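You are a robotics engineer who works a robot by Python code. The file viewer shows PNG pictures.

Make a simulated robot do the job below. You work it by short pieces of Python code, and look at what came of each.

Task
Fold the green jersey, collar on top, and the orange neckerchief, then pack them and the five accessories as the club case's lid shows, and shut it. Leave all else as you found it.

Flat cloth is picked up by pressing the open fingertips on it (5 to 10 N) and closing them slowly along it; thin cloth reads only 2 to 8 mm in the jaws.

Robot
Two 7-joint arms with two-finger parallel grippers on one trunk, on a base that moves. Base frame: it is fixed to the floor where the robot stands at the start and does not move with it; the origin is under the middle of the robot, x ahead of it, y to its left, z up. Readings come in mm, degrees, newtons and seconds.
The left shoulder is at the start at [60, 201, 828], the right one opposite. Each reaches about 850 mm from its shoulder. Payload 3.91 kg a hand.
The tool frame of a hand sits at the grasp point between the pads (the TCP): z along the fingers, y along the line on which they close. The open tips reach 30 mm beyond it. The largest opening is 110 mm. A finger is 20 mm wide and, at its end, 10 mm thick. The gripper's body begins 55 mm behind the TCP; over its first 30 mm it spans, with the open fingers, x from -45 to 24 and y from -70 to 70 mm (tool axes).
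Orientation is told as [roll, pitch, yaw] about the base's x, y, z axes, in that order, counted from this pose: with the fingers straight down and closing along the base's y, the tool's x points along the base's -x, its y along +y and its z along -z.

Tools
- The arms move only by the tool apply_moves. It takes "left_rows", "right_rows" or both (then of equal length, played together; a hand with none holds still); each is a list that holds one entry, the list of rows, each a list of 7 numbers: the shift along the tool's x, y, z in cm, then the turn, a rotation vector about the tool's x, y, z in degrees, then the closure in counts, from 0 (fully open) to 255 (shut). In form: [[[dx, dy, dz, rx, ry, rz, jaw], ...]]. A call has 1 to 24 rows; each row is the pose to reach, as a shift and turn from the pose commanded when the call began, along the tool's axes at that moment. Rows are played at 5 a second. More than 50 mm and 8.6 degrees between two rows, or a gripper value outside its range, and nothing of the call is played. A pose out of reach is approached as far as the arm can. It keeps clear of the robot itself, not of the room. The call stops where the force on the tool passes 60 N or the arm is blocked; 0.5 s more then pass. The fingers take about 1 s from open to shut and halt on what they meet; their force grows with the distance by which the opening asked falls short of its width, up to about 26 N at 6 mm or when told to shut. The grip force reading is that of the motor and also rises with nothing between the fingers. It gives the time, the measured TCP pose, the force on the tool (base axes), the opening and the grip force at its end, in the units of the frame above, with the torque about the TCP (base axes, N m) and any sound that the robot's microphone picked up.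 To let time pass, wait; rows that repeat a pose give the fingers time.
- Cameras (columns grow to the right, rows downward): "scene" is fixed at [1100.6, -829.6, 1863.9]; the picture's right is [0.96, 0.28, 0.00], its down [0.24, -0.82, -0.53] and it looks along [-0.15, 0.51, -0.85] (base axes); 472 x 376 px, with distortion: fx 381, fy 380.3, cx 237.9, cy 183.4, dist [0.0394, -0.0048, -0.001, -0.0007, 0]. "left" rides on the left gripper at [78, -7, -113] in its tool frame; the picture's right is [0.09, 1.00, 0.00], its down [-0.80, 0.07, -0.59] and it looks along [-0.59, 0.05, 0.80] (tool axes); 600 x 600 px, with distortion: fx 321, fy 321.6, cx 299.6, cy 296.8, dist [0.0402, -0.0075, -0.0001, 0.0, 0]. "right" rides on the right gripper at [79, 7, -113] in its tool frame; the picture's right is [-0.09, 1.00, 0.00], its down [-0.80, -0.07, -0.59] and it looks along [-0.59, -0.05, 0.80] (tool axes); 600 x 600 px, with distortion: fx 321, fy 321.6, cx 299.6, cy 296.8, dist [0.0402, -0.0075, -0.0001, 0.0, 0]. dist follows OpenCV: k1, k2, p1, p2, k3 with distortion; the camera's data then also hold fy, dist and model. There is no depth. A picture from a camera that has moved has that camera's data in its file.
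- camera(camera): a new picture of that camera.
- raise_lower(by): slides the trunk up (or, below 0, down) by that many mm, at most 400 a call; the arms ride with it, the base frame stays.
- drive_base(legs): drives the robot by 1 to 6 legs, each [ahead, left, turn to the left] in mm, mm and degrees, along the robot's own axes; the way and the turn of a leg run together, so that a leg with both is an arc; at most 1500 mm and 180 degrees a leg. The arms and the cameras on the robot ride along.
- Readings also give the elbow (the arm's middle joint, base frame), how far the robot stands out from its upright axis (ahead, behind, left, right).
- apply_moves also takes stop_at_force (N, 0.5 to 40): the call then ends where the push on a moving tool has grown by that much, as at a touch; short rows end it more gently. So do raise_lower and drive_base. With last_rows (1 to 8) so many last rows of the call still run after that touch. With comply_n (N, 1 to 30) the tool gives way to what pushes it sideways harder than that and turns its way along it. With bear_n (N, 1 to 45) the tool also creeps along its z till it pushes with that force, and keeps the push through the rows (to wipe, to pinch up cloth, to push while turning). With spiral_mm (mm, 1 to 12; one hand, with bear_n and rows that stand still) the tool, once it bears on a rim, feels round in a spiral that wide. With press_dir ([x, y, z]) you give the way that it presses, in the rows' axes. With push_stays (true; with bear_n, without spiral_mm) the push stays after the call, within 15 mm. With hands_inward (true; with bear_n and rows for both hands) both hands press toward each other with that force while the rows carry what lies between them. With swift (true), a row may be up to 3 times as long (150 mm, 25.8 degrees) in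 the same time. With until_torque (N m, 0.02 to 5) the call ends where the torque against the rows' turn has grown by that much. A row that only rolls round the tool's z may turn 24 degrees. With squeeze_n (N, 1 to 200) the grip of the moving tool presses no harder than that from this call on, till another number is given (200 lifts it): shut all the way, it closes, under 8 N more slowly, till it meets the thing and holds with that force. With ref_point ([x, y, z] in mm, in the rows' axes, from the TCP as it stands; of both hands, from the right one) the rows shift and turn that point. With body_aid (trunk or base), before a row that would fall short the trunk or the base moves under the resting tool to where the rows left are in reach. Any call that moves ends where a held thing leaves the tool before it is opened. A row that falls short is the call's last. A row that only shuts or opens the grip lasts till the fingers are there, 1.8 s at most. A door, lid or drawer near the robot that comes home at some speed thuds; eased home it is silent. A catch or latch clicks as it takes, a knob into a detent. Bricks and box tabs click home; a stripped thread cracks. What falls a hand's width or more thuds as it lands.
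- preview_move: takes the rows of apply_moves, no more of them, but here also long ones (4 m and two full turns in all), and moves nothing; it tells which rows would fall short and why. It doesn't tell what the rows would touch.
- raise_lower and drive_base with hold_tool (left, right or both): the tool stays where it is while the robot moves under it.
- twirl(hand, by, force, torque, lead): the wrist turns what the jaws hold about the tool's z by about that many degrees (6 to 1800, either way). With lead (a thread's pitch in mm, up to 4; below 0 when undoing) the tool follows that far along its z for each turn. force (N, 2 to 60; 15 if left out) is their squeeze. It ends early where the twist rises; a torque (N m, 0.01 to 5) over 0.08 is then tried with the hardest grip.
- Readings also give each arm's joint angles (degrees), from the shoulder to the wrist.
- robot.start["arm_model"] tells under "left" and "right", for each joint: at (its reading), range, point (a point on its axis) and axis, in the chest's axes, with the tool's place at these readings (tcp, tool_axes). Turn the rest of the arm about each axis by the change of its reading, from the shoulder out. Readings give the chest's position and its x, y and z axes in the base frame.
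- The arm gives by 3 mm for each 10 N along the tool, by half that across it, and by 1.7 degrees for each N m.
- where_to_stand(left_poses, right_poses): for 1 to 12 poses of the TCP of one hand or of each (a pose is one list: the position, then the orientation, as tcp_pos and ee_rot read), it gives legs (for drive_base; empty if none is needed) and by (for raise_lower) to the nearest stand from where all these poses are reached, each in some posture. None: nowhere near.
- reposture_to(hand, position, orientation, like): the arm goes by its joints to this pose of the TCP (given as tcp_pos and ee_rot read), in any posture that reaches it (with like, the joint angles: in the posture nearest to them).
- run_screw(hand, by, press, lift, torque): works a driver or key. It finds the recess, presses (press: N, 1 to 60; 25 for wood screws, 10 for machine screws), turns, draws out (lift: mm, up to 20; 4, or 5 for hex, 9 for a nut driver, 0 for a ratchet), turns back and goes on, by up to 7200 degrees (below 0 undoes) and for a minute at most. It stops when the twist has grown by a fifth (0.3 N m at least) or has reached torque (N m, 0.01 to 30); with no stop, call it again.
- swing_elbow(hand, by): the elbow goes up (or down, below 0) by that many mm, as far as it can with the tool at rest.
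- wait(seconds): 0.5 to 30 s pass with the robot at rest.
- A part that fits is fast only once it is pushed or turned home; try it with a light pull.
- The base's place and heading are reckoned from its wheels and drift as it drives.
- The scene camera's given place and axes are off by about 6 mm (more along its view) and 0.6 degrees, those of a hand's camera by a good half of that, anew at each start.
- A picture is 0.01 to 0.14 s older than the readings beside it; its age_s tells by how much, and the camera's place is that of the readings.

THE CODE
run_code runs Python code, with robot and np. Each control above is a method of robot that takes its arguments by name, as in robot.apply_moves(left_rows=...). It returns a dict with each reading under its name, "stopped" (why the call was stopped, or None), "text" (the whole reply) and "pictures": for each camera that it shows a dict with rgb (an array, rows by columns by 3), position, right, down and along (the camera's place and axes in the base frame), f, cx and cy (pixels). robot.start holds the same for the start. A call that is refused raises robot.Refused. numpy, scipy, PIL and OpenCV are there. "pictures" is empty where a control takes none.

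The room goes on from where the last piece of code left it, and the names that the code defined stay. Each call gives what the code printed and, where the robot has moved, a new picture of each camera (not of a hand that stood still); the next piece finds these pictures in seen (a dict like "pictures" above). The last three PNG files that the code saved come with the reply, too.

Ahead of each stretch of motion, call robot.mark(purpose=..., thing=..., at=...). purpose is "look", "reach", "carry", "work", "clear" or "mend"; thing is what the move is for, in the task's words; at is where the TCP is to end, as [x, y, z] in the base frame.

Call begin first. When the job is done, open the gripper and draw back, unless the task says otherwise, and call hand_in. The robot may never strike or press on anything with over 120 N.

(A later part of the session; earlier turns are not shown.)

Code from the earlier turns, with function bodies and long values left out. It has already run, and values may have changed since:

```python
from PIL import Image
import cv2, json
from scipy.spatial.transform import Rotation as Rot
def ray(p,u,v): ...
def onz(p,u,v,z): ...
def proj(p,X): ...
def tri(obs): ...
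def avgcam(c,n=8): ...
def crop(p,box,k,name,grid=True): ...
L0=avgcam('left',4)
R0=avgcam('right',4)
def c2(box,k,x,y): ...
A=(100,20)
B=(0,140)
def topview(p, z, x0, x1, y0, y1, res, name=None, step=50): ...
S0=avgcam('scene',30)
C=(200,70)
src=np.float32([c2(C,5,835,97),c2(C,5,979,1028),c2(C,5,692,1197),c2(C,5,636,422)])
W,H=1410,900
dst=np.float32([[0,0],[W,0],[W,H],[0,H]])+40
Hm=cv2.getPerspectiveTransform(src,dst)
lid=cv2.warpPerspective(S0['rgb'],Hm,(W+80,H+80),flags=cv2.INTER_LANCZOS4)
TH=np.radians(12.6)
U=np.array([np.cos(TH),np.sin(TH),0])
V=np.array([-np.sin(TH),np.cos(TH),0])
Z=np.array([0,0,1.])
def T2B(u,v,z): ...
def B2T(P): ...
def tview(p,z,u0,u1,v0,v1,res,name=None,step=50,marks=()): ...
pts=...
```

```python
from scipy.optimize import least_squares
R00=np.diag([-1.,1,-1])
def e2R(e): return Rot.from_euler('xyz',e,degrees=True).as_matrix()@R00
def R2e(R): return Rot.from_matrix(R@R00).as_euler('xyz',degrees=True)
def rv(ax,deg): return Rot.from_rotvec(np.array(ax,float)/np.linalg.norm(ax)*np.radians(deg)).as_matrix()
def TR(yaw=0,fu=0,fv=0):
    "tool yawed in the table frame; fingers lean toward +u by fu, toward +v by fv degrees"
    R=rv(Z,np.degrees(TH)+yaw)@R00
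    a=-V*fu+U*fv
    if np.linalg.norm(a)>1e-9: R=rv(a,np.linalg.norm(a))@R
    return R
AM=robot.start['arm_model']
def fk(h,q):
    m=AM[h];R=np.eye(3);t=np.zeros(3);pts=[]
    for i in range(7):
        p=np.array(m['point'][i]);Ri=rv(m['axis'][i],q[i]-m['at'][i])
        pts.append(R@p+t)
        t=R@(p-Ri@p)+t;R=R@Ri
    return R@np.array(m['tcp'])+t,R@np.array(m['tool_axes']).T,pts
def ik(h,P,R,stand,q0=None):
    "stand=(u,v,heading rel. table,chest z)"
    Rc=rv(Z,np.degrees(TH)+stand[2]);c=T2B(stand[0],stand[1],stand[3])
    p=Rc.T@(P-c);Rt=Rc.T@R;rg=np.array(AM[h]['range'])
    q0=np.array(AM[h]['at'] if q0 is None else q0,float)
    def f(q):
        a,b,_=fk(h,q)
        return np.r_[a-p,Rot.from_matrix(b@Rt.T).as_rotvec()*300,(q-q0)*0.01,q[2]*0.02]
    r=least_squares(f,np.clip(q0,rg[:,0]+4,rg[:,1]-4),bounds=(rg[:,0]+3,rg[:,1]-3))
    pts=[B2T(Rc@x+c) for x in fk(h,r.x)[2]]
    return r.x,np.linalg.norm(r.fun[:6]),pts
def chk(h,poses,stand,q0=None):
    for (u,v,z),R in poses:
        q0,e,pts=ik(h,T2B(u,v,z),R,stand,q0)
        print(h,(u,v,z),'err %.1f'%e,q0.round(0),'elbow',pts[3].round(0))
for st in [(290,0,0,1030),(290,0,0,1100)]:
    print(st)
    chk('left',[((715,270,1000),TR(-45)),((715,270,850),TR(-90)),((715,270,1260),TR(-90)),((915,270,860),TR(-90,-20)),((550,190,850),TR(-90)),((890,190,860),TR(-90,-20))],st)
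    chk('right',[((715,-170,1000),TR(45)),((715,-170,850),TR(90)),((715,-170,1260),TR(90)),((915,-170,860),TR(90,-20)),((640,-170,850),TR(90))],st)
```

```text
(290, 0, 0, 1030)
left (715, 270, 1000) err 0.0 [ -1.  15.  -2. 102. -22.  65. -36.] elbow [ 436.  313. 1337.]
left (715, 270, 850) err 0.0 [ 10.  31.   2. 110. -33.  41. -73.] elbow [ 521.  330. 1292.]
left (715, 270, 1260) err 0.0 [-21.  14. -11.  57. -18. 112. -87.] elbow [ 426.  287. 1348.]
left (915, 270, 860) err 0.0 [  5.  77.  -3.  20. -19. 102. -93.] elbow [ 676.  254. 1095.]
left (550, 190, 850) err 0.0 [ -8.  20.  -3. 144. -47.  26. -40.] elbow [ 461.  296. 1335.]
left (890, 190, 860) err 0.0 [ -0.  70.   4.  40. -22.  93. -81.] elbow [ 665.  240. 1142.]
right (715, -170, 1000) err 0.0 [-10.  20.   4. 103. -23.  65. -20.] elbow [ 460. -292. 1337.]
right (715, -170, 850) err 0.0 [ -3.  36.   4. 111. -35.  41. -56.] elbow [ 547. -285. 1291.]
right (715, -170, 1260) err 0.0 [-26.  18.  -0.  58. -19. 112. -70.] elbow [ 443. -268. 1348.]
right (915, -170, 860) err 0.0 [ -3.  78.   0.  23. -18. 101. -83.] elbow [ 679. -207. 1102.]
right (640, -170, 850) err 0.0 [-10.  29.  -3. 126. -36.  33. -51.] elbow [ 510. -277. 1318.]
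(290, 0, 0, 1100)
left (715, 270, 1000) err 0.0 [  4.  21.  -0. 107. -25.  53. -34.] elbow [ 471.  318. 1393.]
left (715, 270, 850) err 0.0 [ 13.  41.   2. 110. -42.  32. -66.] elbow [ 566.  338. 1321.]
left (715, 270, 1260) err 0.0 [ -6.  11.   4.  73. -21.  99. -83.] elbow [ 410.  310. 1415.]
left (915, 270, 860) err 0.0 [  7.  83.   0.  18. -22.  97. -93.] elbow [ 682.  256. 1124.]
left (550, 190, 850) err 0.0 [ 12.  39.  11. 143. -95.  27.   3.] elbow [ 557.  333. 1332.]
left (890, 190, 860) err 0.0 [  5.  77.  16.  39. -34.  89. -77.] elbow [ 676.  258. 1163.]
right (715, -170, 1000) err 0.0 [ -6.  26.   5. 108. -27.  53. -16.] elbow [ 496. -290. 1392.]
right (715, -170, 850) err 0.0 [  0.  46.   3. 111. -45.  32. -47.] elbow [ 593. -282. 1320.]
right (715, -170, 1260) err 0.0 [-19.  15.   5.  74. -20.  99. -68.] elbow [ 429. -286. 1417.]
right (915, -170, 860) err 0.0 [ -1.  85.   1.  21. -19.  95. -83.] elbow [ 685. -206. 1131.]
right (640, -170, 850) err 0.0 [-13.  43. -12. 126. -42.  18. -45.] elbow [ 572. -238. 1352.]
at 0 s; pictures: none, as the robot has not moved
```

```python
for z in (0,100,250,300,330,360):
    print(z,'R',[onz(R0,x/2,y/2,z)[:2] for x,y in((640,10),(700,50),(900,28))],'S',[onz(S0,x/6,y/6,z)[:2] for x,y in((760,900),(630,1190),(490,1255),(280,1230),(600,765))])
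print('bottom',[onz(S0,x/6,y/6,40)[:2] for x,y in((230,1280),(400,1325),(560,1350),(660,1300))])
for z in (560,580,600,620): print(z,[onz(S0,x/6,y/6,z)[:2] for x,y in((565,530),(490,745),(430,820),(250,1005))])
```

```text
0 R [array([ 187.8, -197.9]), array([ 232.3, -121.8]), array([236. , 132.1])] S [array([ 61.9, 316. ]), array([ 90.7, -26.6]), array([   0.4, -124.2]), array([-194.5, -154.2]), array([-172.3,  429.8])]
100 R [array([ 195.9, -203.5]), array([ 236.5, -134.3]), array([239.9,  96.7])] S [array([117.6, 254.5]), array([144.8, -69.6]), array([  59.5, -162.1]), array([-125. , -190.4]), array([-104. ,  362.3])]
250 R [array([ 208.2, -211.9]), array([ 242.7, -153. ]), array([245.6,  43.7])] S [array([201.2, 162.3]), array([ 226.1, -134.3]), array([ 148. , -218.8]), array([ -20.8, -244.8]), array([ -1.6, 260.9])]
300 R [array([ 212.3, -214.7]), array([ 244.8, -159.2]), array([247.5,  26. ])] S [array([229. , 131.6]), array([ 253.2, -155.8]), array([ 177.5, -237.8]), array([  14. , -262.9]), array([ 32.6, 227.1])]
330 R [array([ 214.7, -216.4]), array([ 246., -163.]), array([248.7,  15.4])] S [array([245.8, 113.1]), array([ 269.5, -168.7]), array([ 195.2, -249.1]), array([  34.8, -273.7]), array([ 53. , 206.9])]
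360 R [array([ 217.2, -218.1]), array([ 247.3, -166.7]), array([249.8,   4.8])] S [array([262.5,  94.7]), array([ 285.7, -181.7]), array([ 212.9, -260.5]), array([  55.6, -284.6]), array([ 73.5, 186.6])]
bottom [array([-181.5, -225.5]), array([ -16.7, -223.6]), array([ 127.9, -206.8]), array([ 188.9, -138.1])]
560 [array([ 74.7, 259.9]), array([124.9,  45.7]), array([118.1, -29.8]), array([  82.5, -208.2])]
580 [array([ 90.5, 243.2]), array([139.8,  32.2]), array([133.1, -42. ]), array([  98.2, -217.7])]
600 [array([106.2, 226.5]), array([154.8,  18.8]), array([148.2, -54.3]), array([ 113.8, -227.2])]
620 [array([121.9, 209.8]), array([169.8,   5.4]), array([163.3, -66.6]), array([ 129.4, -236.8])]
at 0 s; pictures: none, as the robot has not moved
```

```python
from scipy.spatial.transform import Slerp
from scipy.interpolate import PchipInterpolator
ST=dict(robot.start); JAW={'left':0,'right':0}
def upd(r,show=True):
    ST.update({k:v for k,v in r.items() if k!='pictures'})
    if show:
        print('t',r.get('time_s'),'stopped',r.get('stopped'))
        for h in('left','right'):
            if h+'_tcp_pos' in r: print(' ',h,'T',B2T(r[h+'_tcp_pos']),'rot',r[h+'_ee_rot'],'F',B2T(r[h+'_force']),'gap',r[h+'_finger_gap'],'gf',r[h+'_gripper_force'],'q',r[h+'_joint angles'])
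        known=('time_s','left_','right_','trunk travel','robot x','stands out','chest')
        for l in r['text'].split('\n'):
            if not l.startswith(known): print('  >',l)
    return r
def pose(h): return np.array(ST[h+'_tcp_pos'],float),e2R(ST[h+'_ee_rot'])
def stand():
    x,y,a=ST['robot x, y, heading'];t=B2T([x,y,0]);return (t[0],t[1],a-np.degrees(TH),ST['chest position'][2])
def leg(u,v,hd):
    x,y,a=ST['robot x, y, heading'];d=T2B(u,v,0)-[x,y,0];da=hd+np.degrees(TH)-a
    l=rv(Z,-(a+da/2))@d
    if abs(da)>1e-3: l=l*(np.radians(da)/2)/np.sin(np.radians(da)/2)
    return [float(l[0]),float(l[1]),float(da)]
def jaw(gap): return float(np.clip(255*(1-gap/110),0,255))
def torows(h,seq,ref=None):
    "seq: list of (P base, R, jaw counts)"
    p0,R0_=ref if ref is not None else pose(h)
    return [[*map(float,R0_.T@(P-p0)/10),*map(float,np.degrees(Rot.from_matrix(R0_.T@R).as_rotvec())),float(j)] for P,R,j in seq]
def path(h,wps,n,j=None,ease=True):
    "wps: [(T-frame xyz, R or None, jaw or None[, share of the time])]; smooth curve from the present pose, n rows"
    p0,R0_=pose(h);Ps=[p0];Rs=[R0_];Js=[JAW[h]];ts=[0]
    for w in wps:
        Ps.append(T2B(*w[0]));Rs.append(w[1] if len(w)>1 and w[1] is not None else Rs[-1]);Js.append(w[2] if len(w)>2 and w[2] is not None else Js[-1])
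        d=max(np.linalg.norm(Ps[-1]-Ps[-2]),np.degrees(Rot.from_matrix(Rs[-2].T@Rs[-1]).magnitude())*5.5,1e-3)
        ts.append(w[3] if len(w)>3 else ts[-1]+d)
    ts=np.array(ts,float)/ts[-1];s=np.arange(1,n+1)/n
    if ease and n>=5:
        w=np.ones(n);w[0]=.55;w[-1]=.4;w[-2]=.8;s=np.cumsum(w)/w.sum()
    s=np.clip(s,0,1)
    P=PchipInterpolator(ts,np.array(Ps))(s) if len(ts)>2 else p0+np.outer(s,Ps[1]-p0)
    R=Slerp(ts,Rot.from_matrix(np.array(Rs)))(s).as_matrix();J=np.interp(s,ts,Js)
    return [(P[i],R[i],J[i]) for i in range(n)]
def steps(h,seq):
    p,R=pose(h);mp=mr=0
    for P,Q,_ in seq:
        mp=max(mp,np.linalg.norm(P-p));mr=max(mr,np.degrees(Rot.from_matrix(R.T@Q).magnitude()));p,R=P,Q
    return round(mp,1),round(mr,1)
def go(left=None,right=None,preview=False,show=True,**kw):
    a={}
    if left is not None:a['left_rows']=[torows('left',left)]
    if right is not None:a['right_rows']=[torows('right',right)]
    if preview:
        print('steps',[steps(h,s) for h,s in(('left',left),('right',right)) if s is not None])
        r=robot.preview_move(**a);print(r['text']);return r
    r=robot.apply_moves(**a,**kw)
    if left is not None:JAW['left']=left[-1][2]
    if right is not None:JAW['right']=right[-1][2]
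    return upd(r,show)
def mark(p,t,at): robot.mark(purpose=p,thing=t,at=[float(x) for x in T2B(*at)])
mark('reach','green jersey',(715,270,850))
upd(robot.raise_lower(by=280))
r=upd(robot.drive_base(legs=[leg(300,0,0)]))
print(stand(),r['stands out'])
```

```text
t 4.0 stopped None
  left T [ 445.4  -21.2 1301.2] rot [0.0, 0.2, -0.1] F [0.  0.  0.1] gap 109.8 gf 0.1 q [-33.4, 25.2, 0.9, 59.9, -17.5, 105.8, 30.9]
  right T [ 290.3 -338.6 1274.2] rot [0.1, 0.0, 0.0] F [ 0.1 -0.  -0.1] gap 109.8 gf 0.0 q [-7.5, -1.3, 5.0, 85.0, -19.7, 100.1, 9.7]
t 6.1 stopped None
  left T [ 739.5   79.1 1302.8] rot [0.0, 0.0, 12.6] F [0.1 0.3 0.1] gap 109.8 gf 0.2 q [-33.5, 25.0, 0.9, 60.0, -17.5, 105.9, 31.1]
  right T [ 658.1 -264.2 1275.6] rot [0.1, -0.1, 12.7] F [0.2 0.4 0.4] gap 109.8 gf 0.1 q [-7.6, -1.6, 5.0, 85.1, -19.7, 100.3, 9.7]
(np.float64(304.35724054328546), np.float64(2.875783176226126), np.float64(0.20000000000000107), 1107.7) [490.0, 290.0, 310.0, 390.0]
at 6 s; pictures: scene, right, left
```

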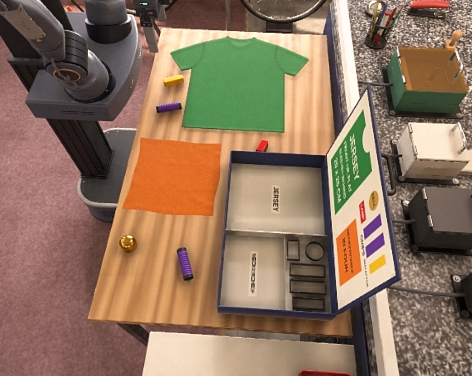

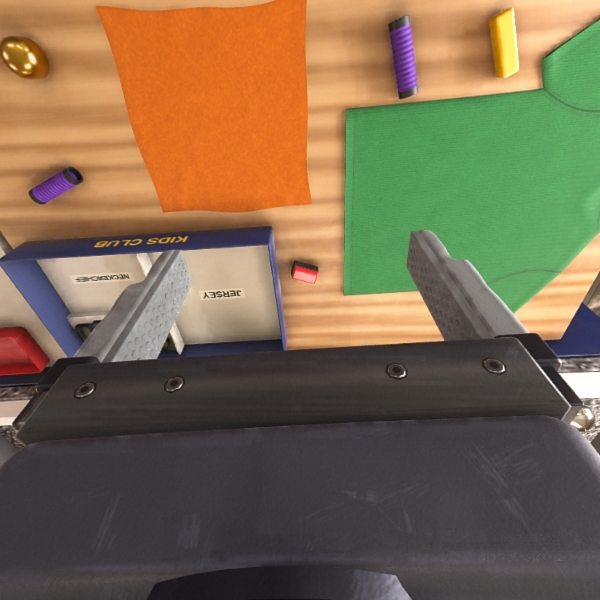

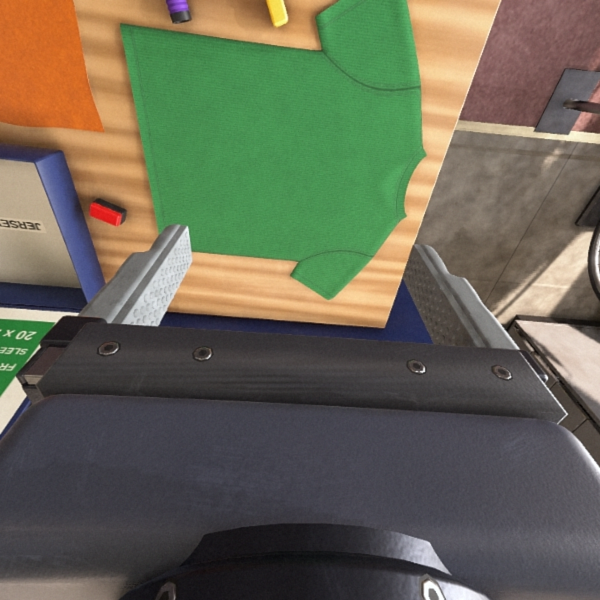

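```python
L1=avgcam('left',8);R1=avgcam('right',8)
crop(L1,(340,110,460,260),8,'a.png'); crop(L1,(80,0,460,320),4,'b.png'); crop(R1,(0,0,600,360),2,'c.png')
```

```text
at 6 s; pictures: a.png, b.png, c.png
```

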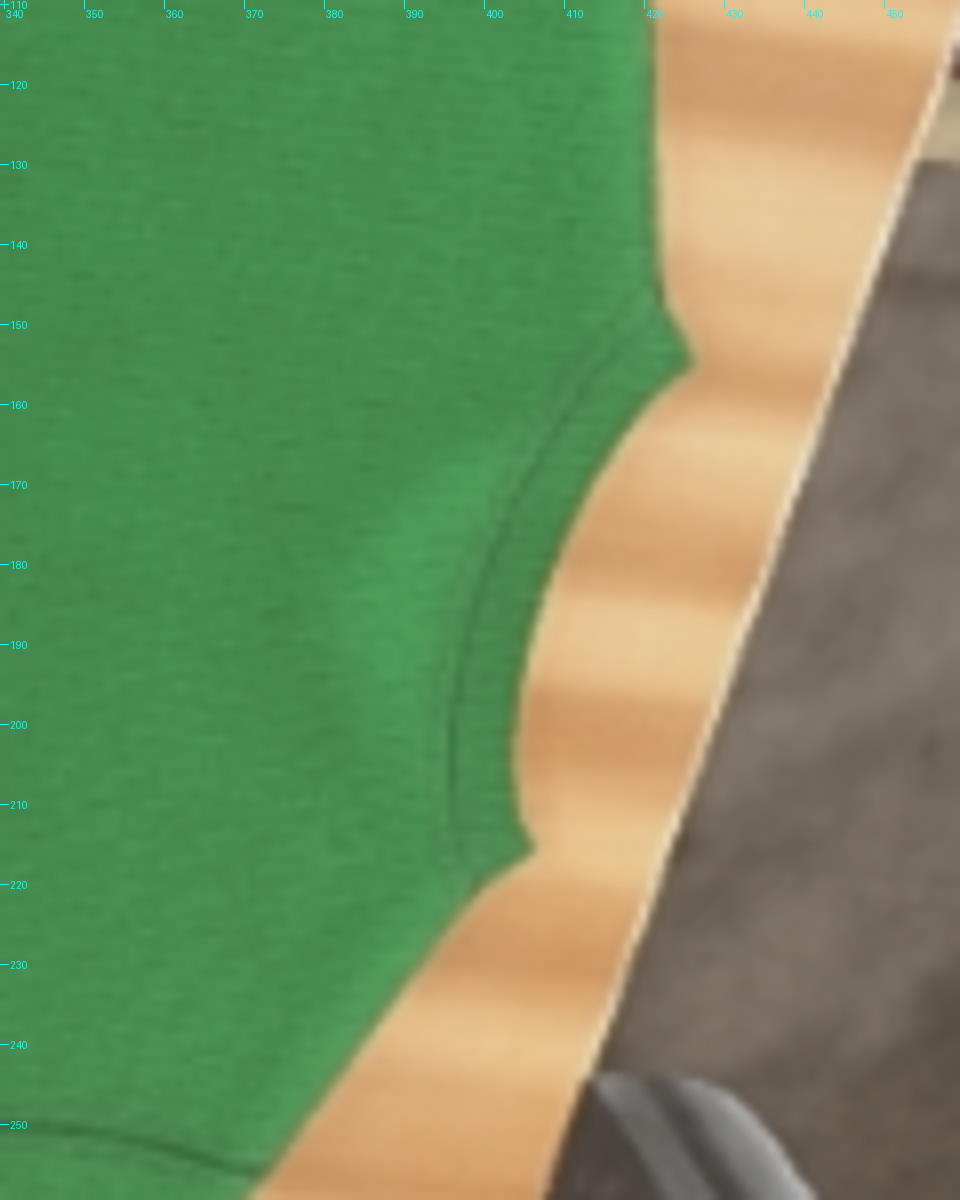

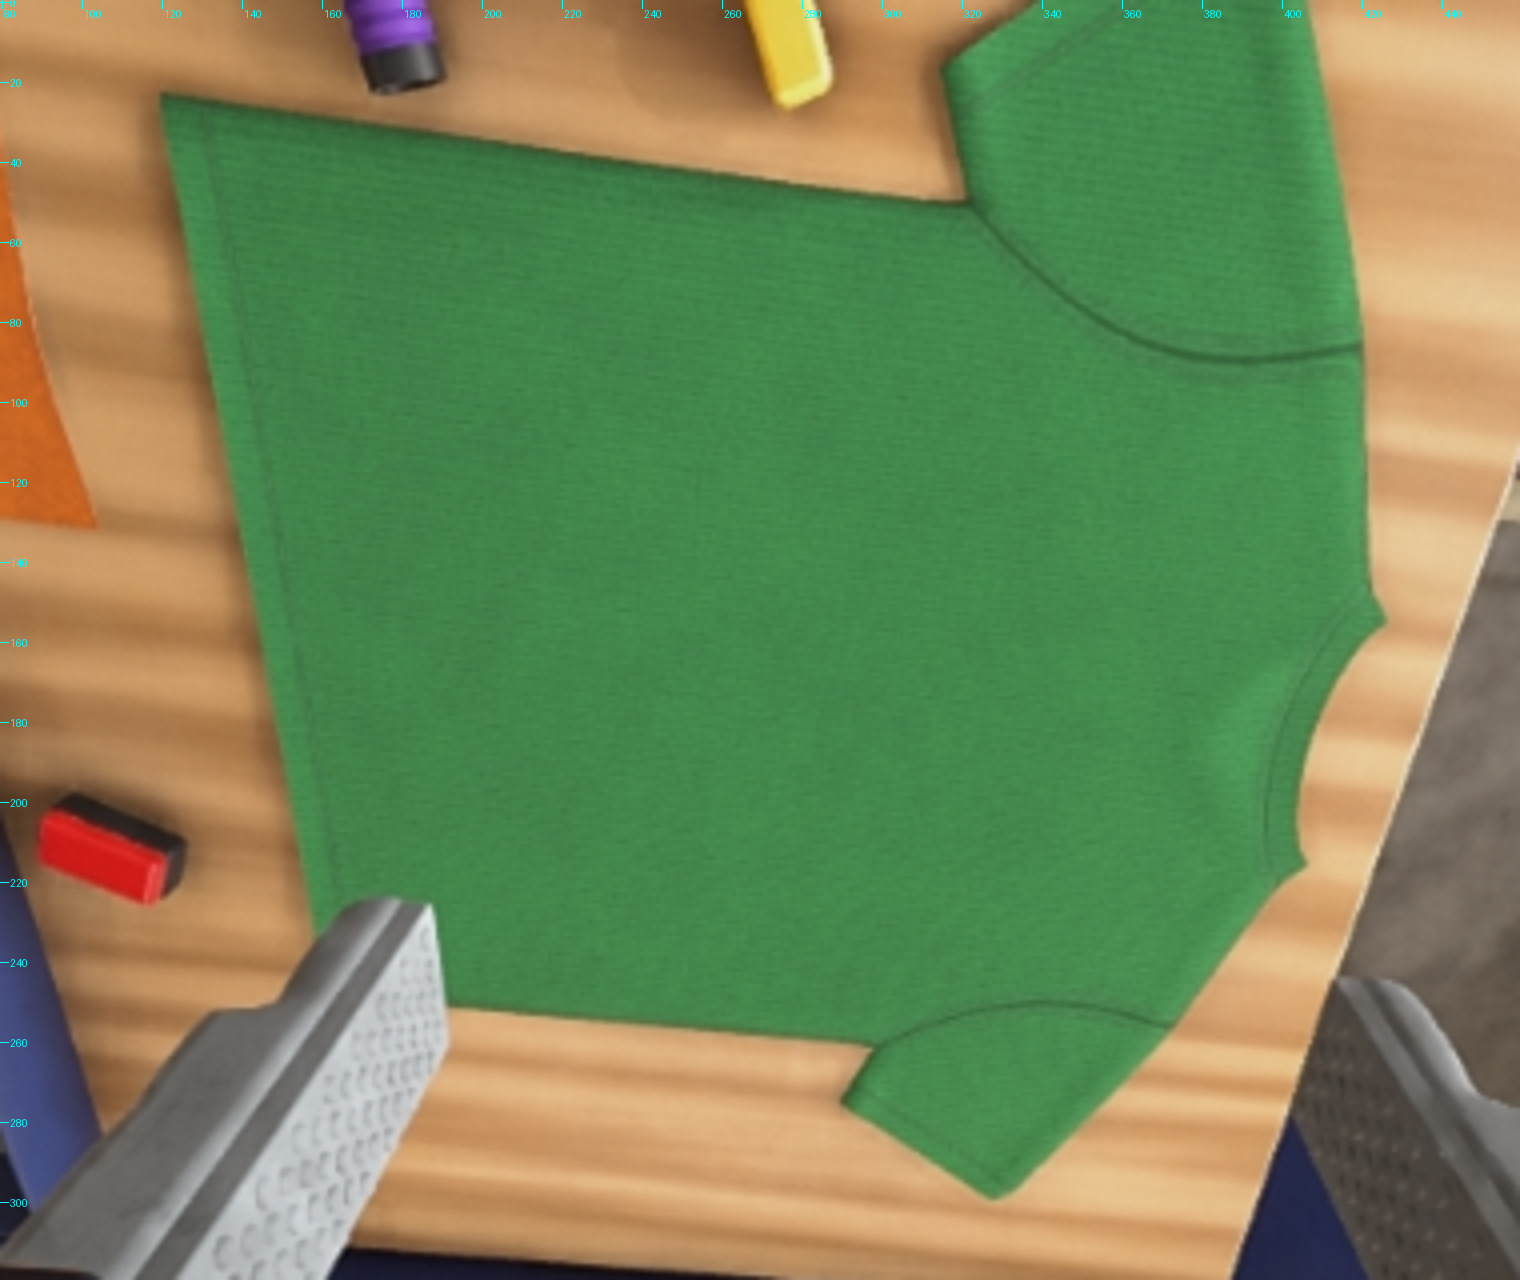

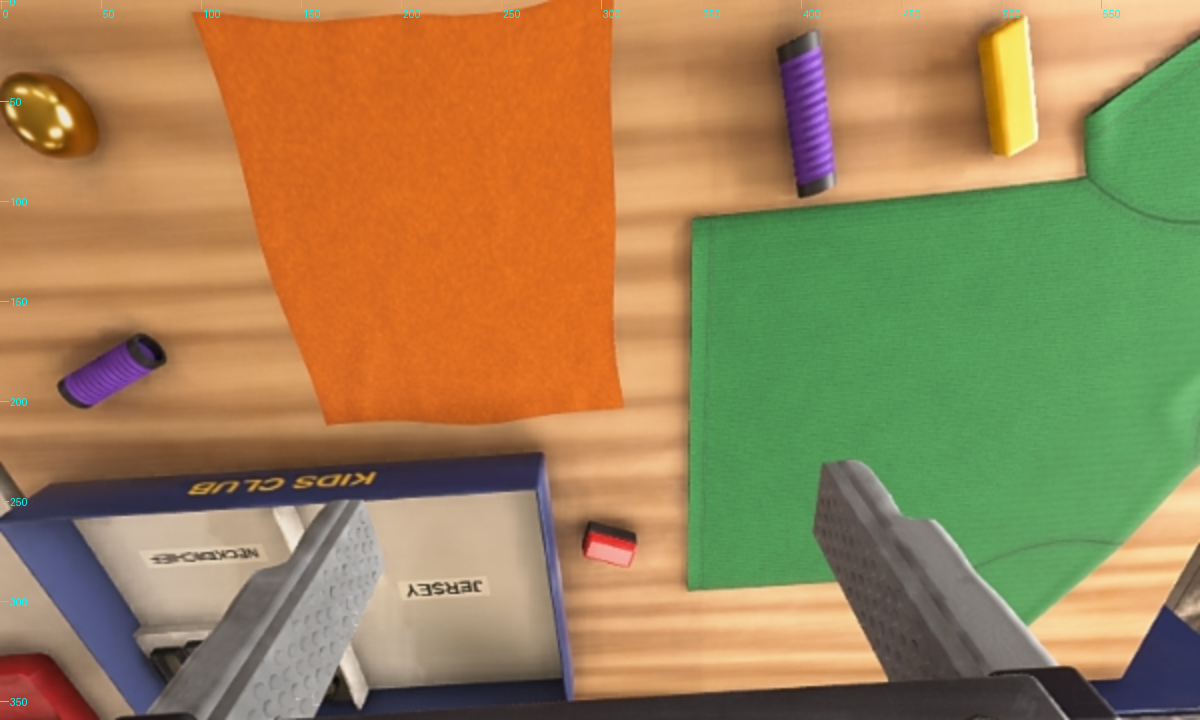

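```python
Bb=(80,0);O=(0,0)
OBS={
'hemN':[(L1,*c2(Bb,4,161,93)),(R1,*c2(O,2,693,218)),(S0,*c2(A,6,492,642))],
'pitN':[(L1,*c2(Bb,4,972,204)),(R1,*c2(O,2,1086,177)),(S0,*c2(A,6,549,292))],
'slvN_bot':[(L1,*c2(Bb,4,943,68)),(R1,*c2(O,2,1086,117)),(S0,*c2(A,6,490,304))],
'nkFL':[(L1,*c2(Bb,4,97,529)),(R1,*c2(O,2,623,407)),(S0,*c2(A,6,729,744))],
'colN':[(L1,*c2(Bb,4,1386,620)),(L0,*c2(B,2,1100,440)),(S0,*c2(A,6,765,97))],
'shN':[(L1,*c2(Bb,4,1362,343)),(L0,*c2(B,2,1077,348)),(S0,*c2(A,6,623,134))],
'lamp':[(L1,*c2(Bb,4,103,856)),(R1,*c2(O,2,609,550)),(S0,*c2(C,5,308,376))],
'caseFL':[(L1,62.5,150.5),(R1,*c2(O,2,543,453))],
}
for k,o in OBS.items():
    X,e=tri(o[:2]);s=''
    if len(o)>2: s=B2T(onz(*o[2],X[2]))
    print(k,B2T(X),e,'scene at that z',s)
tview(L1,825,450,1200,-350,400,0.75,'a.png');tview(R1,825,450,1200,-850,150,1,'b.png');
```

```text
hemN [ 652.7 -188.4  798.3] [1.2, 1.2] scene at that z [ 630.3 -163.1  798.3]
pitN [655.  106.1 801. ] [1.0, 1.0] scene at that z [626.2 138.1 801. ]
slvN_bot [618.3  90.9 803.3] [0.3, 0.3] scene at that z [589.2 121.3 803.3]
nkFL [ 799.7 -252.9  795.6] [1.7, 1.7] scene at that z [ 779.3 -228.5  795.6]
colN [782.4 312.6 793.6] [1.1, 1.1] scene at that z [753.4 356.9 793.6]
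shN [683.5 267.4 797.2] [0.7, 0.7] scene at that z [656.9 305.3 797.2]
lamp [ 939.  -276.8  821.3] [3.4, 3.4] scene at that z [ 919.8 -244.4  821.3]
caseFL [ 839.1 -334.5  793.3] [2.6, 2.6] scene at that z
at 6 s; pictures: a.png, b.png
```

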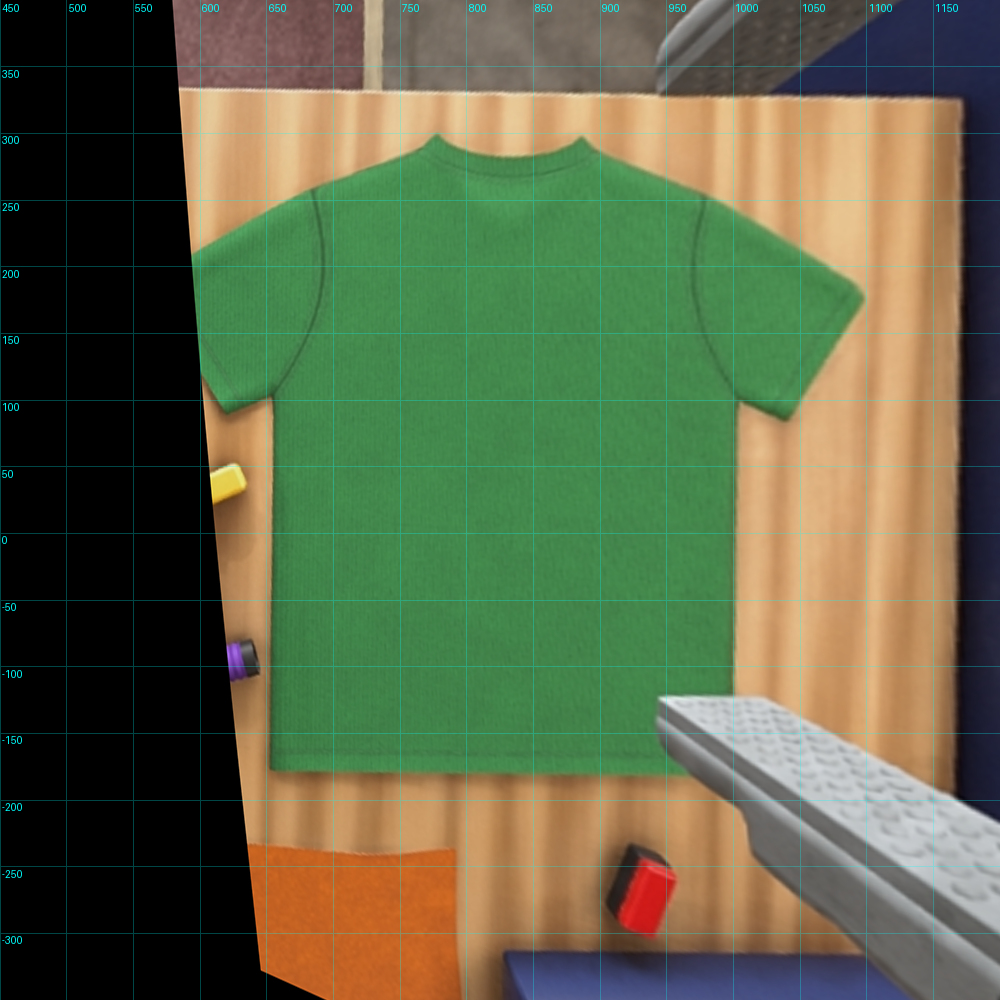

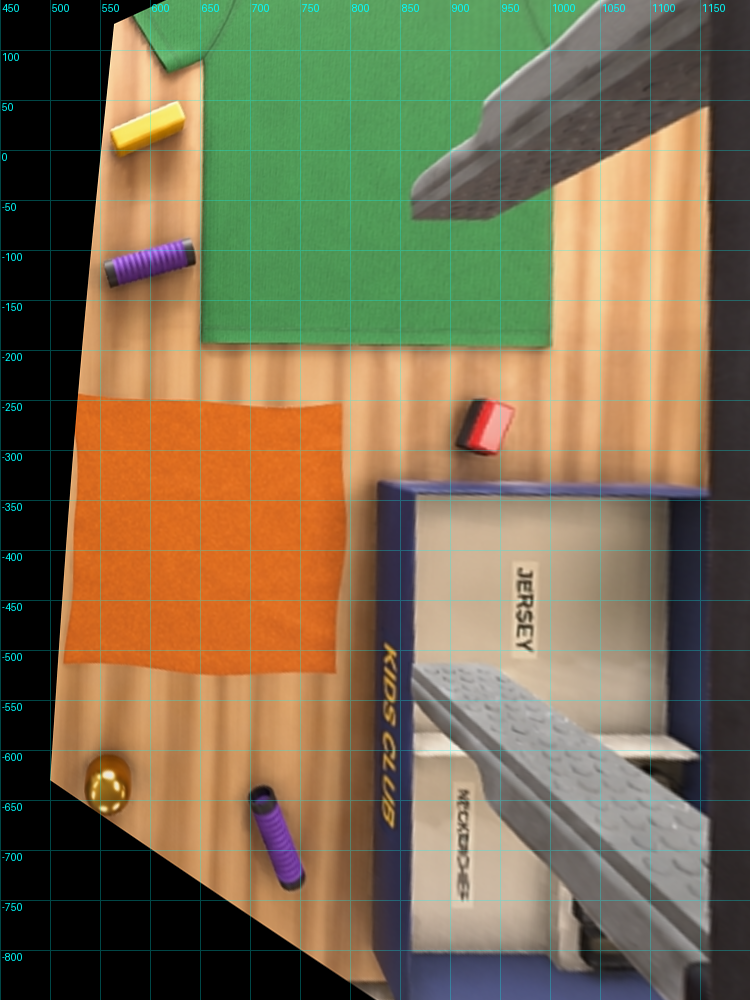

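```python
ZJ=802
J={}
for k,(x,y) in {'hemN':(161,93),'pitN':(972,204),'slvN_bot':(943,68),'shN':(1362,343),'colN':(1386,620),'colF':(1307,865),'shF':(1173,1026),'slvF_top':(998,1199),'slvF_bot':(840,1102),'pitF':(877,1046)}.items():
    J[k]=B2T(onz(L1,*c2(Bb,4,x,y),ZJ));print(k,J[k])
J['hemF']=B2T(onz(R1,*c2(O,2,688,589),ZJ));print(J['hemF'],B2T(onz(R1,*c2(O,2,693,218),ZJ)))
J['slvN_top']=B2T(onz(L0,*c2(B,2,1002,186),ZJ));print(J['slvN_top'])
for k,(x,y) in {'nkNR':(192,12),'nkFR':(327,424),'nkFL':(623,407)}.items():
    J[k]=B2T(onz(R1,*c2(O,2,x,y),797));print(k,J[k])
Sx={k:c2(A,6,*pts[k]) for k in J if k in pts}
Sx['nkFL']=c2(A,6,729,744);Sx['nkFR']=(639/3-.5,647/3-.5);Sx['nkNR']=(368/3-.5,626/3-.5)
def adj(p,x):
    q=dict(p);Rr=Rot.from_rotvec(np.radians(x[3:6])).as_matrix()
    q['position']=p['position']+x[:3]
    for k in('right','down','along'):q[k]=Rr@p[k]
    return q
def f(x):
    q=adj(S0,x)
    return np.r_[np.concatenate([proj(q,T2B(*J[k]))[0]-Sx[k] for k in Sx])/0.7,x[:3]/10,x[3:]/0.7]
r=least_squares(f,np.zeros(6));XS=r.x;print(XS,r.fun)
Sc=adj(S0,XS)
tview(Sc,800,450,1250,-900,400,1.0,'top.png');
```

```text
hemN [ 651.6 -186.5  802. ]
pitN [654.  106.3 802. ]
slvN_bot [617.9  91.  802. ]
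shN [683.6 265.2 802. ]
colN [781.2 308.3 802. ]
colF [894.7 306.7 802. ]
shF [989.7 261.  802. ]
slvF_top [1114.1  183.5  802. ]
slvF_bot [1054.1   84.7  802. ]
pitF [1016.1  102.4  802. ]
[1015.  -193.3  802. ] [ 653.4 -189.1  802. ]
[552.4 189.6 802. ]
nkNR [ 509.5 -525.4  797. ]
nkFR [ 794.4 -535.2  797. ]
nkFL [ 800.9 -253.3  797. ]
[ 9.4 -3.5 -4.6 -0.5 -0.2 -0.6] [-0.1 -1.3  1.  -0.1  1.3  0.4 -0.2 -0.4  0.5 -0.1  0.7  0.3  0.4  0.6 -0.9 -0.1 -1.   0.9 -1.4 -0.9 -0.2 -0.7 -0.8 -0.3  1.1 -0.1  0.2  1.1 -0.5  0.6  0.9
 -0.3 -0.5 -0.8 -0.3 -0.8]
at 6 s; pictures: top.png
```

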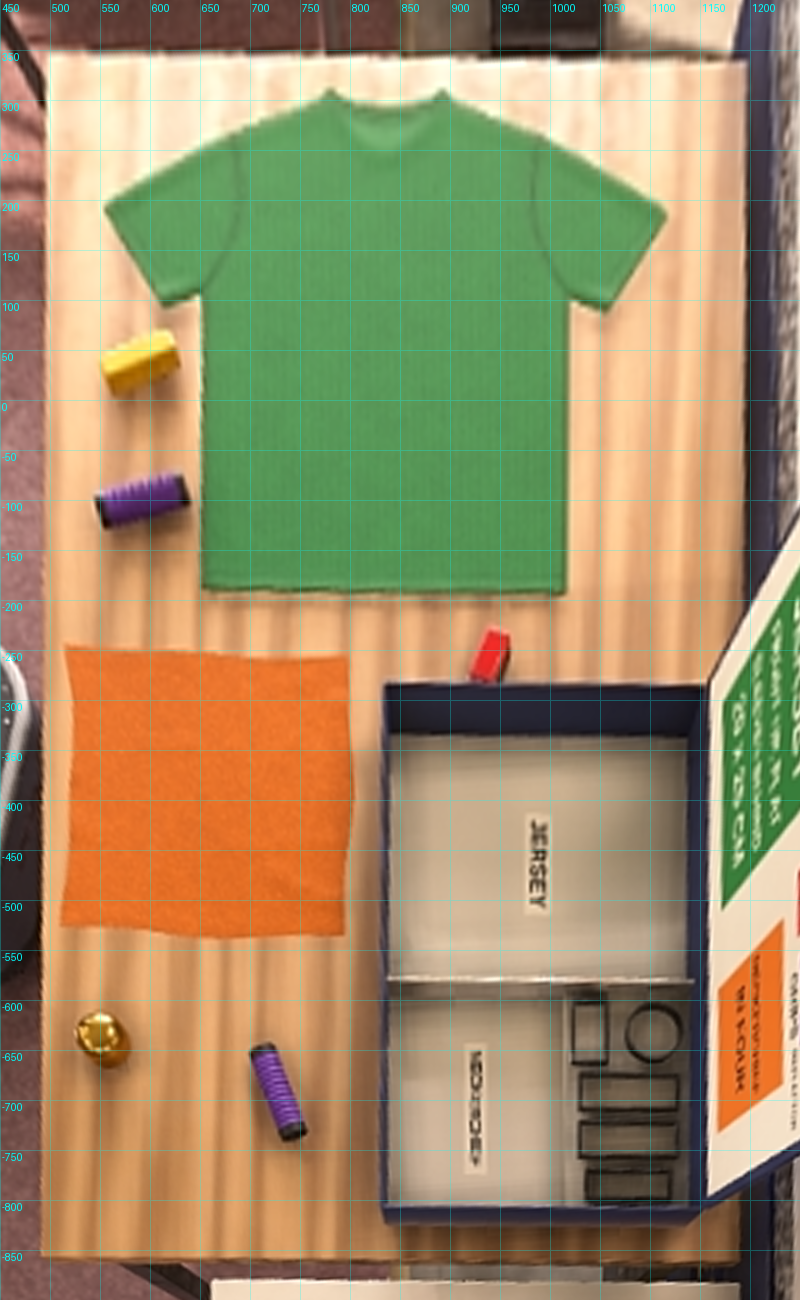

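```python
ZT=795
Lp=path('left',[((640,170,1080),TR(-50),jaw(70)),((567,187,880),TR(-90),jaw(46))],16)
Rp=path('right',[((662,-195,1060),TR(50),jaw(70)),((665,-172,880),TR(90),jaw(46))],16)
go(Lp,Rp,preview=True);
```

```text
steps [(np.float64(33.1), np.float64(6.1)), (np.float64(28.0), np.float64(6.1))]
every row is in reach
at 6 s; pictures: scene
```

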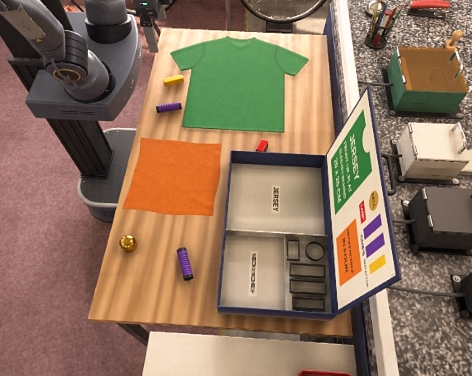

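```python
mark('reach','green jersey',(567,187,880))
r=go(Lp,Rp)
L2=avgcam('left',3);R2=avgcam('right',3)
crop(L2,(100,0,500,360),3,'a.png');crop(R2,(100,0,500,360),3,'b.png')
```

```text
t 10.5 stopped None
  left T [568.  188.2 879.8] rot [-0.2, -0.2, -77.1] F [0.2 0.1 0. ] gap 46.0 gf 0.1 q [-18.9, 34.1, -18.7, 143.4, -62.0, 10.7, -25.1]
  right T [ 666.2 -171.5  880.3] rot [0.0, 0.0, 102.6] F [ 0.1 -0.1 -0.3] gap 47.1 gf 0.1 q [-3.4, 37.7, 0.1, 124.6, -48.4, 27.3, -41.2]
  > left joints allow a turn about the tool's z of: [160.0, -330.0]
  > right joints allow a turn about the tool's z of: [320.0, -150.0]
at 11 s; pictures: scene, right, left, a.png, b.png
```

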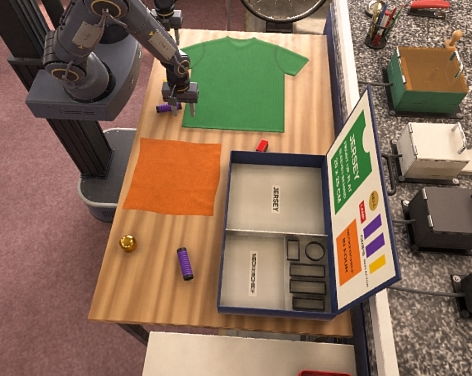

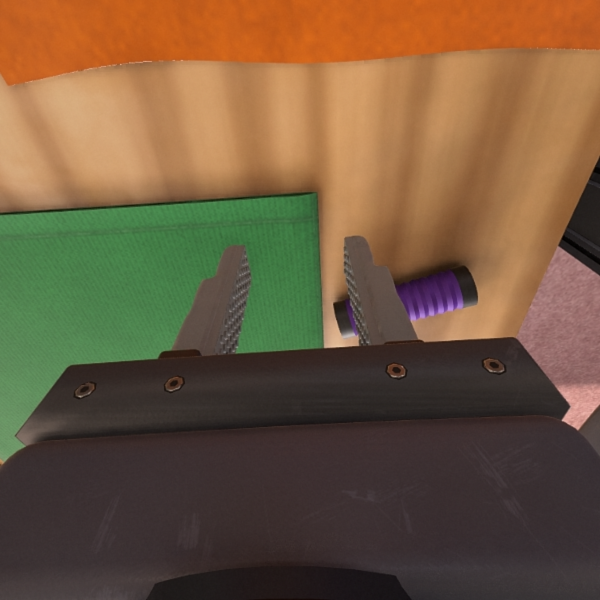

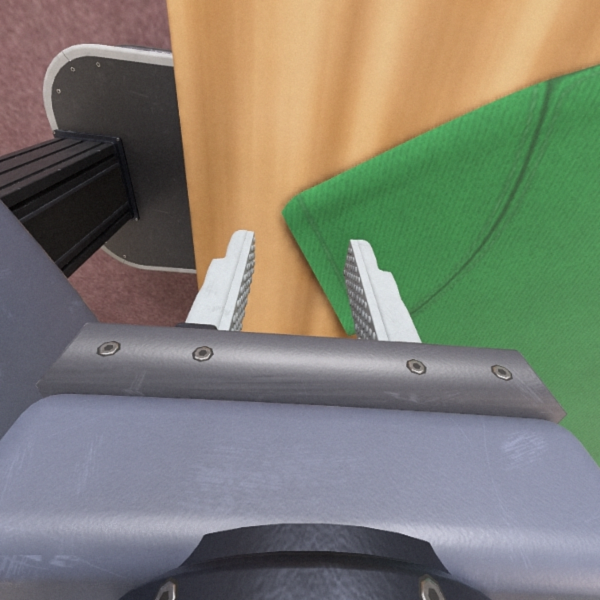

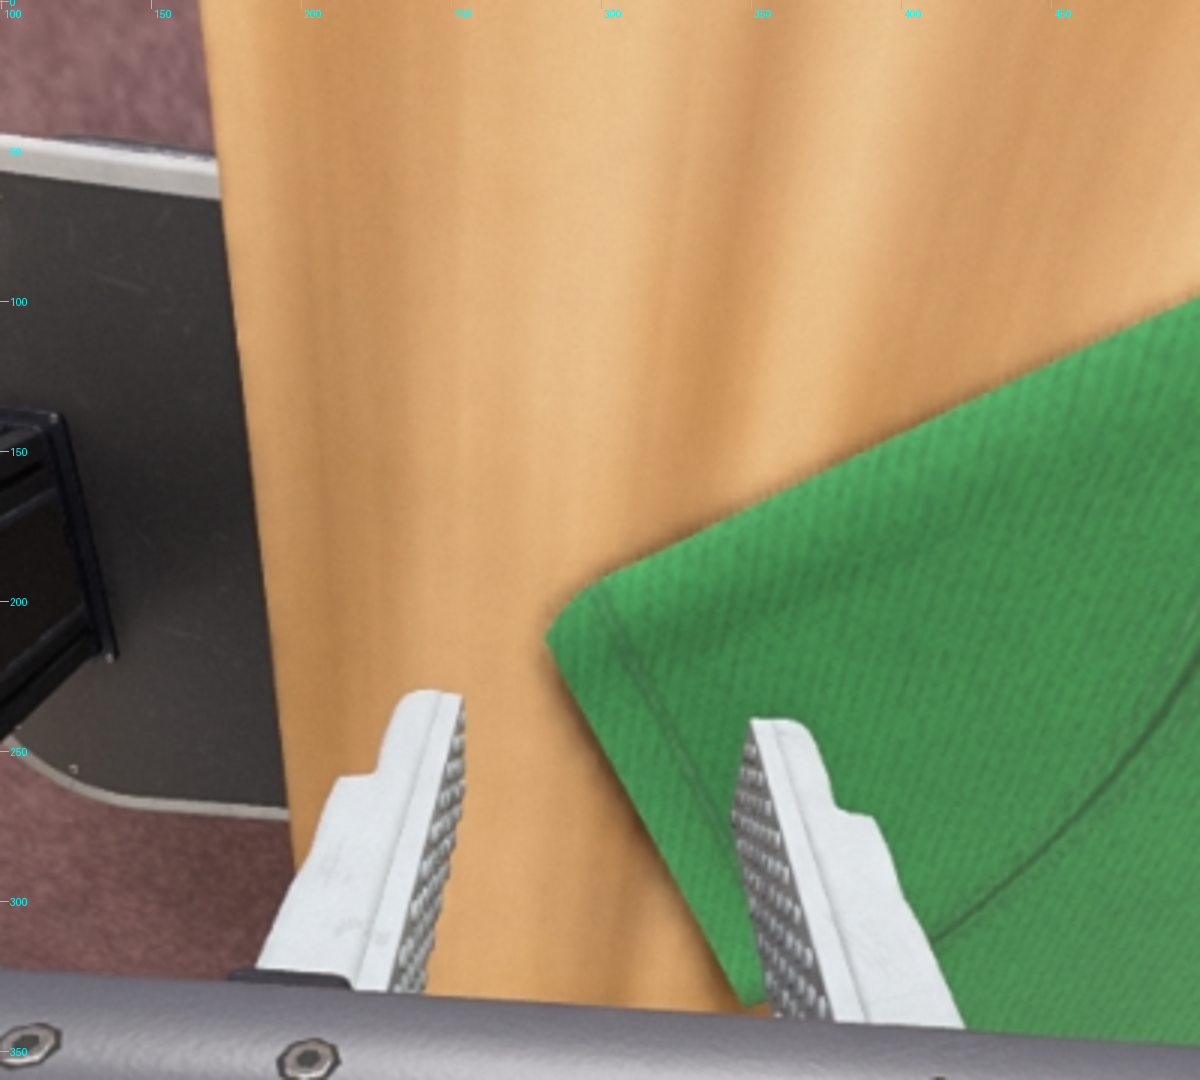

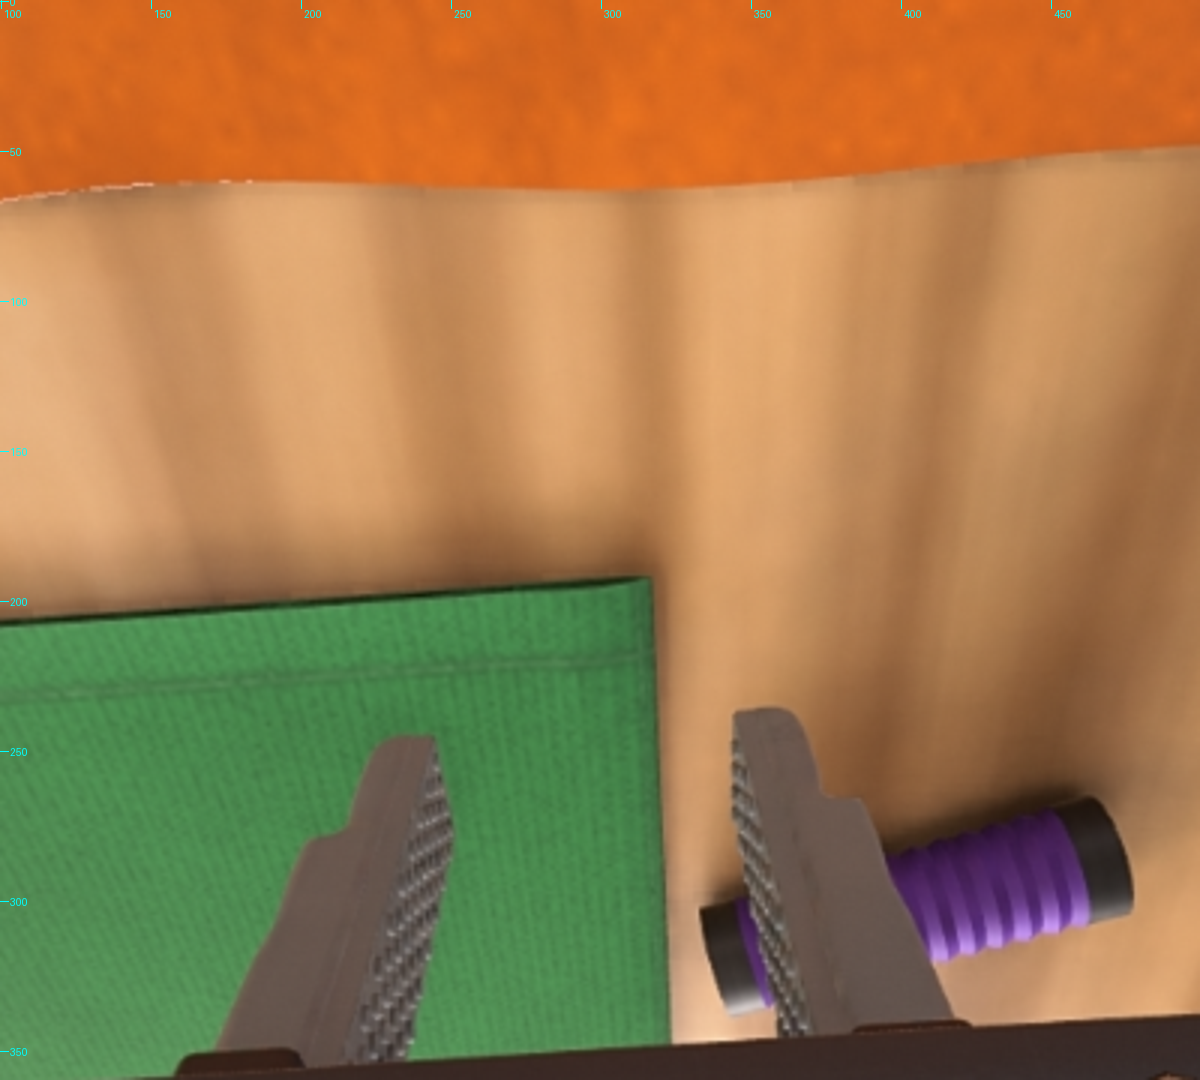

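```python
D=(100,0)
for h,p,tp in(('left',L2,[(463,695),(751,719)]),('right',R2,[(436,736),(733,712)])):
    P,R=pose(h);g=ST[h+'_finger_gap']
    for s,t in zip((-1,1),tp):
        print(h,'tip pred',proj(p,P+R@np.array([10,s*g/2,30]))[0],'seen',np.array(c2(D,3,*t)))
print('cuff',tri([(L2,*c2(D,3,546,636)),(L0,*c2(B,2,995,187))]), B2T(onz(L2,*c2(D,3,546,636),802)))
X,e=tri([(L2,*c2(D,3,746,1005)),OBS['slvN_bot'][0],OBS['slvN_bot'][1]]);print(B2T(X),e)
X,e=tri([(R2,*c2(D,3,651,577)),OBS['hemN'][0],OBS['hemN'][1]]);print('hem',B2T(X),e,B2T(onz(R2,*c2(D,3,651,577),800)))
X,e=tri([(R2,9,85),OBS['nkFL'][0],OBS['nkFL'][1]]);print('nk',B2T(X),e)
```

```text
left tip pred [252.3 232.1] seen [253.8 231.2]
left tip pred [347.  239.8] seen [349.8 239.2]
right tip pred [250.  238.1] seen [244.8 244.8]
right tip pred [346.3 230.4] seen [343.8 236.8]
cuff (array([501.6, 305.4, 796.8]), [0.9, 0.9]) [557.1 190.2 802. ]
[617.9  91.4 801.3] [0.8, 0.4, 0.9]
hem [ 653.3 -186.9  802.7] [2.3, 1.8, 2.2] [ 654.8 -184.2  800. ]
nk [ 798.2 -250.2  803.8] [2.6, 2.8, 3.2]
at 11 s; pictures: none, as the robot has not moved
```

```python
mark('reach','green jersey',(571,188,828))
go(path('left',[((570,187,838),TR(-90))],3),path('right',[((666,-170,838),TR(90))],3),show=False)
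def still(h,n,j=None):
    P,R=pose(h);return [(P,R,JAW[h] if j is None else j)]*n
r=go(still('left',5),still('right',5),bear_n=8)
```

```text
t 13.4 stopped None
  left T [568.9 186.5 831.6] rot [0.4, 0.4, -77.5] F [0.1 1.7 8.2] gap 46.0 gf 0.0 q [-36.0, 56.8, -40.0, 141.4, -59.7, -14.4, -21.5]
  right T [ 665.7 -170.1  832.4] rot [-0.3, 0.0, 102.6] F [-1.3 -0.6  7.8] gap 46.7 gf 0.1 q [-7.2, 47.1, -7.7, 123.4, -55.5, 17.6, -33.7]
  > left joints allow a turn about the tool's z of: [180.0, -50.0]
  > right joints allow a turn about the tool's z of: [320.0, -150.0]
at 14 s; pictures: scene, right, left
```

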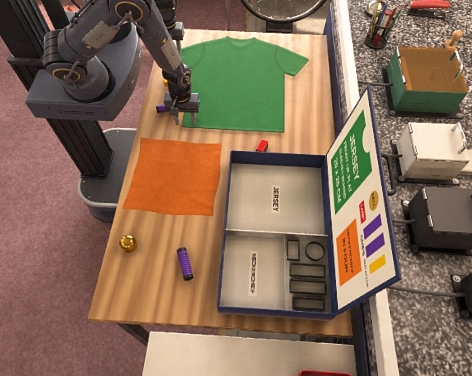

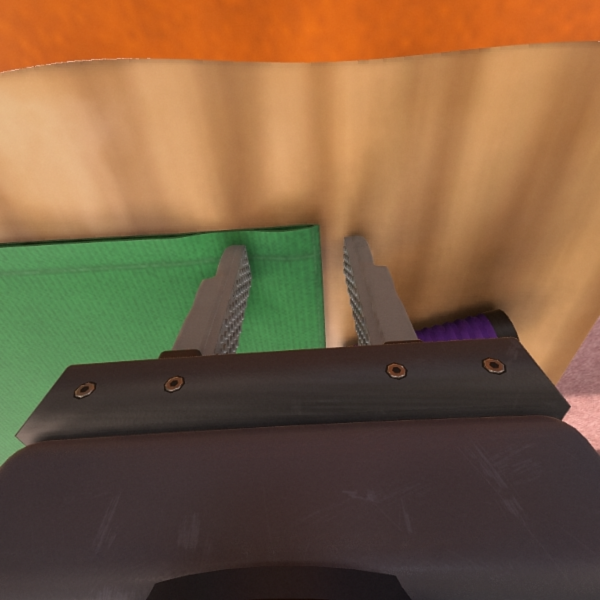

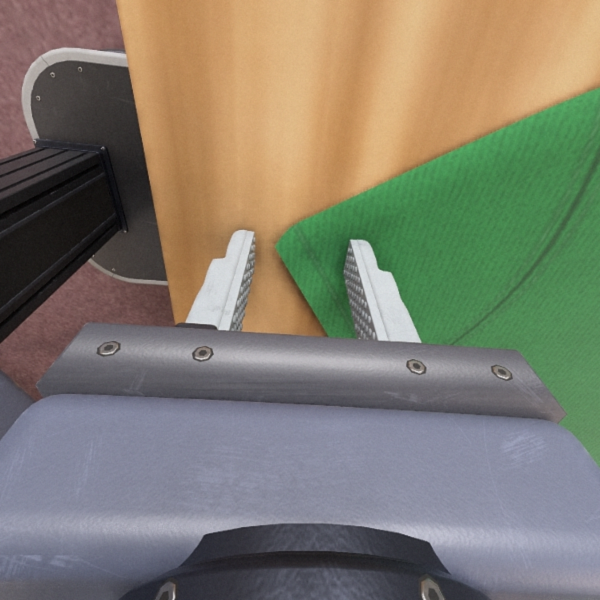

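```python
def pinchseq(h,d,n=9):
    P,R=pose(h);j0=JAW[h];d=T2B(*d)
    return [(P+d*min(1,(i+1)/n),R,j0+(255-j0)*min(1,(i+1)/n)) for i in range(n+2)]
r=go(pinchseq('left',(11,0,0)),pinchseq('right',(11,0,0)),bear_n=8)
```

```text
t 15.9 stopped None
  left T [578.5 186.4 831.9] rot [0.2, 0.0, -78.0] F [-1.9 -1.1  8.2] gap 3.0 gf 5.5 q [-32.6, 54.2, -37.0, 139.6, -63.3, -10.5, -20.0]
  right T [ 675.9 -169.8  832.6] rot [0.2, 0.0, 102.6] F [-1.9  0.5  8.1] gap 4.6 gf 6.5 q [-5.0, 47.3, -5.1, 121.0, -53.6, 20.5, -36.5]
  > left joints allow a turn about the tool's z of: [180.0, -80.0]
  > right joints allow a turn about the tool's z of: [320.0, -150.0]
at 16 s; pictures: scene, right, left
```

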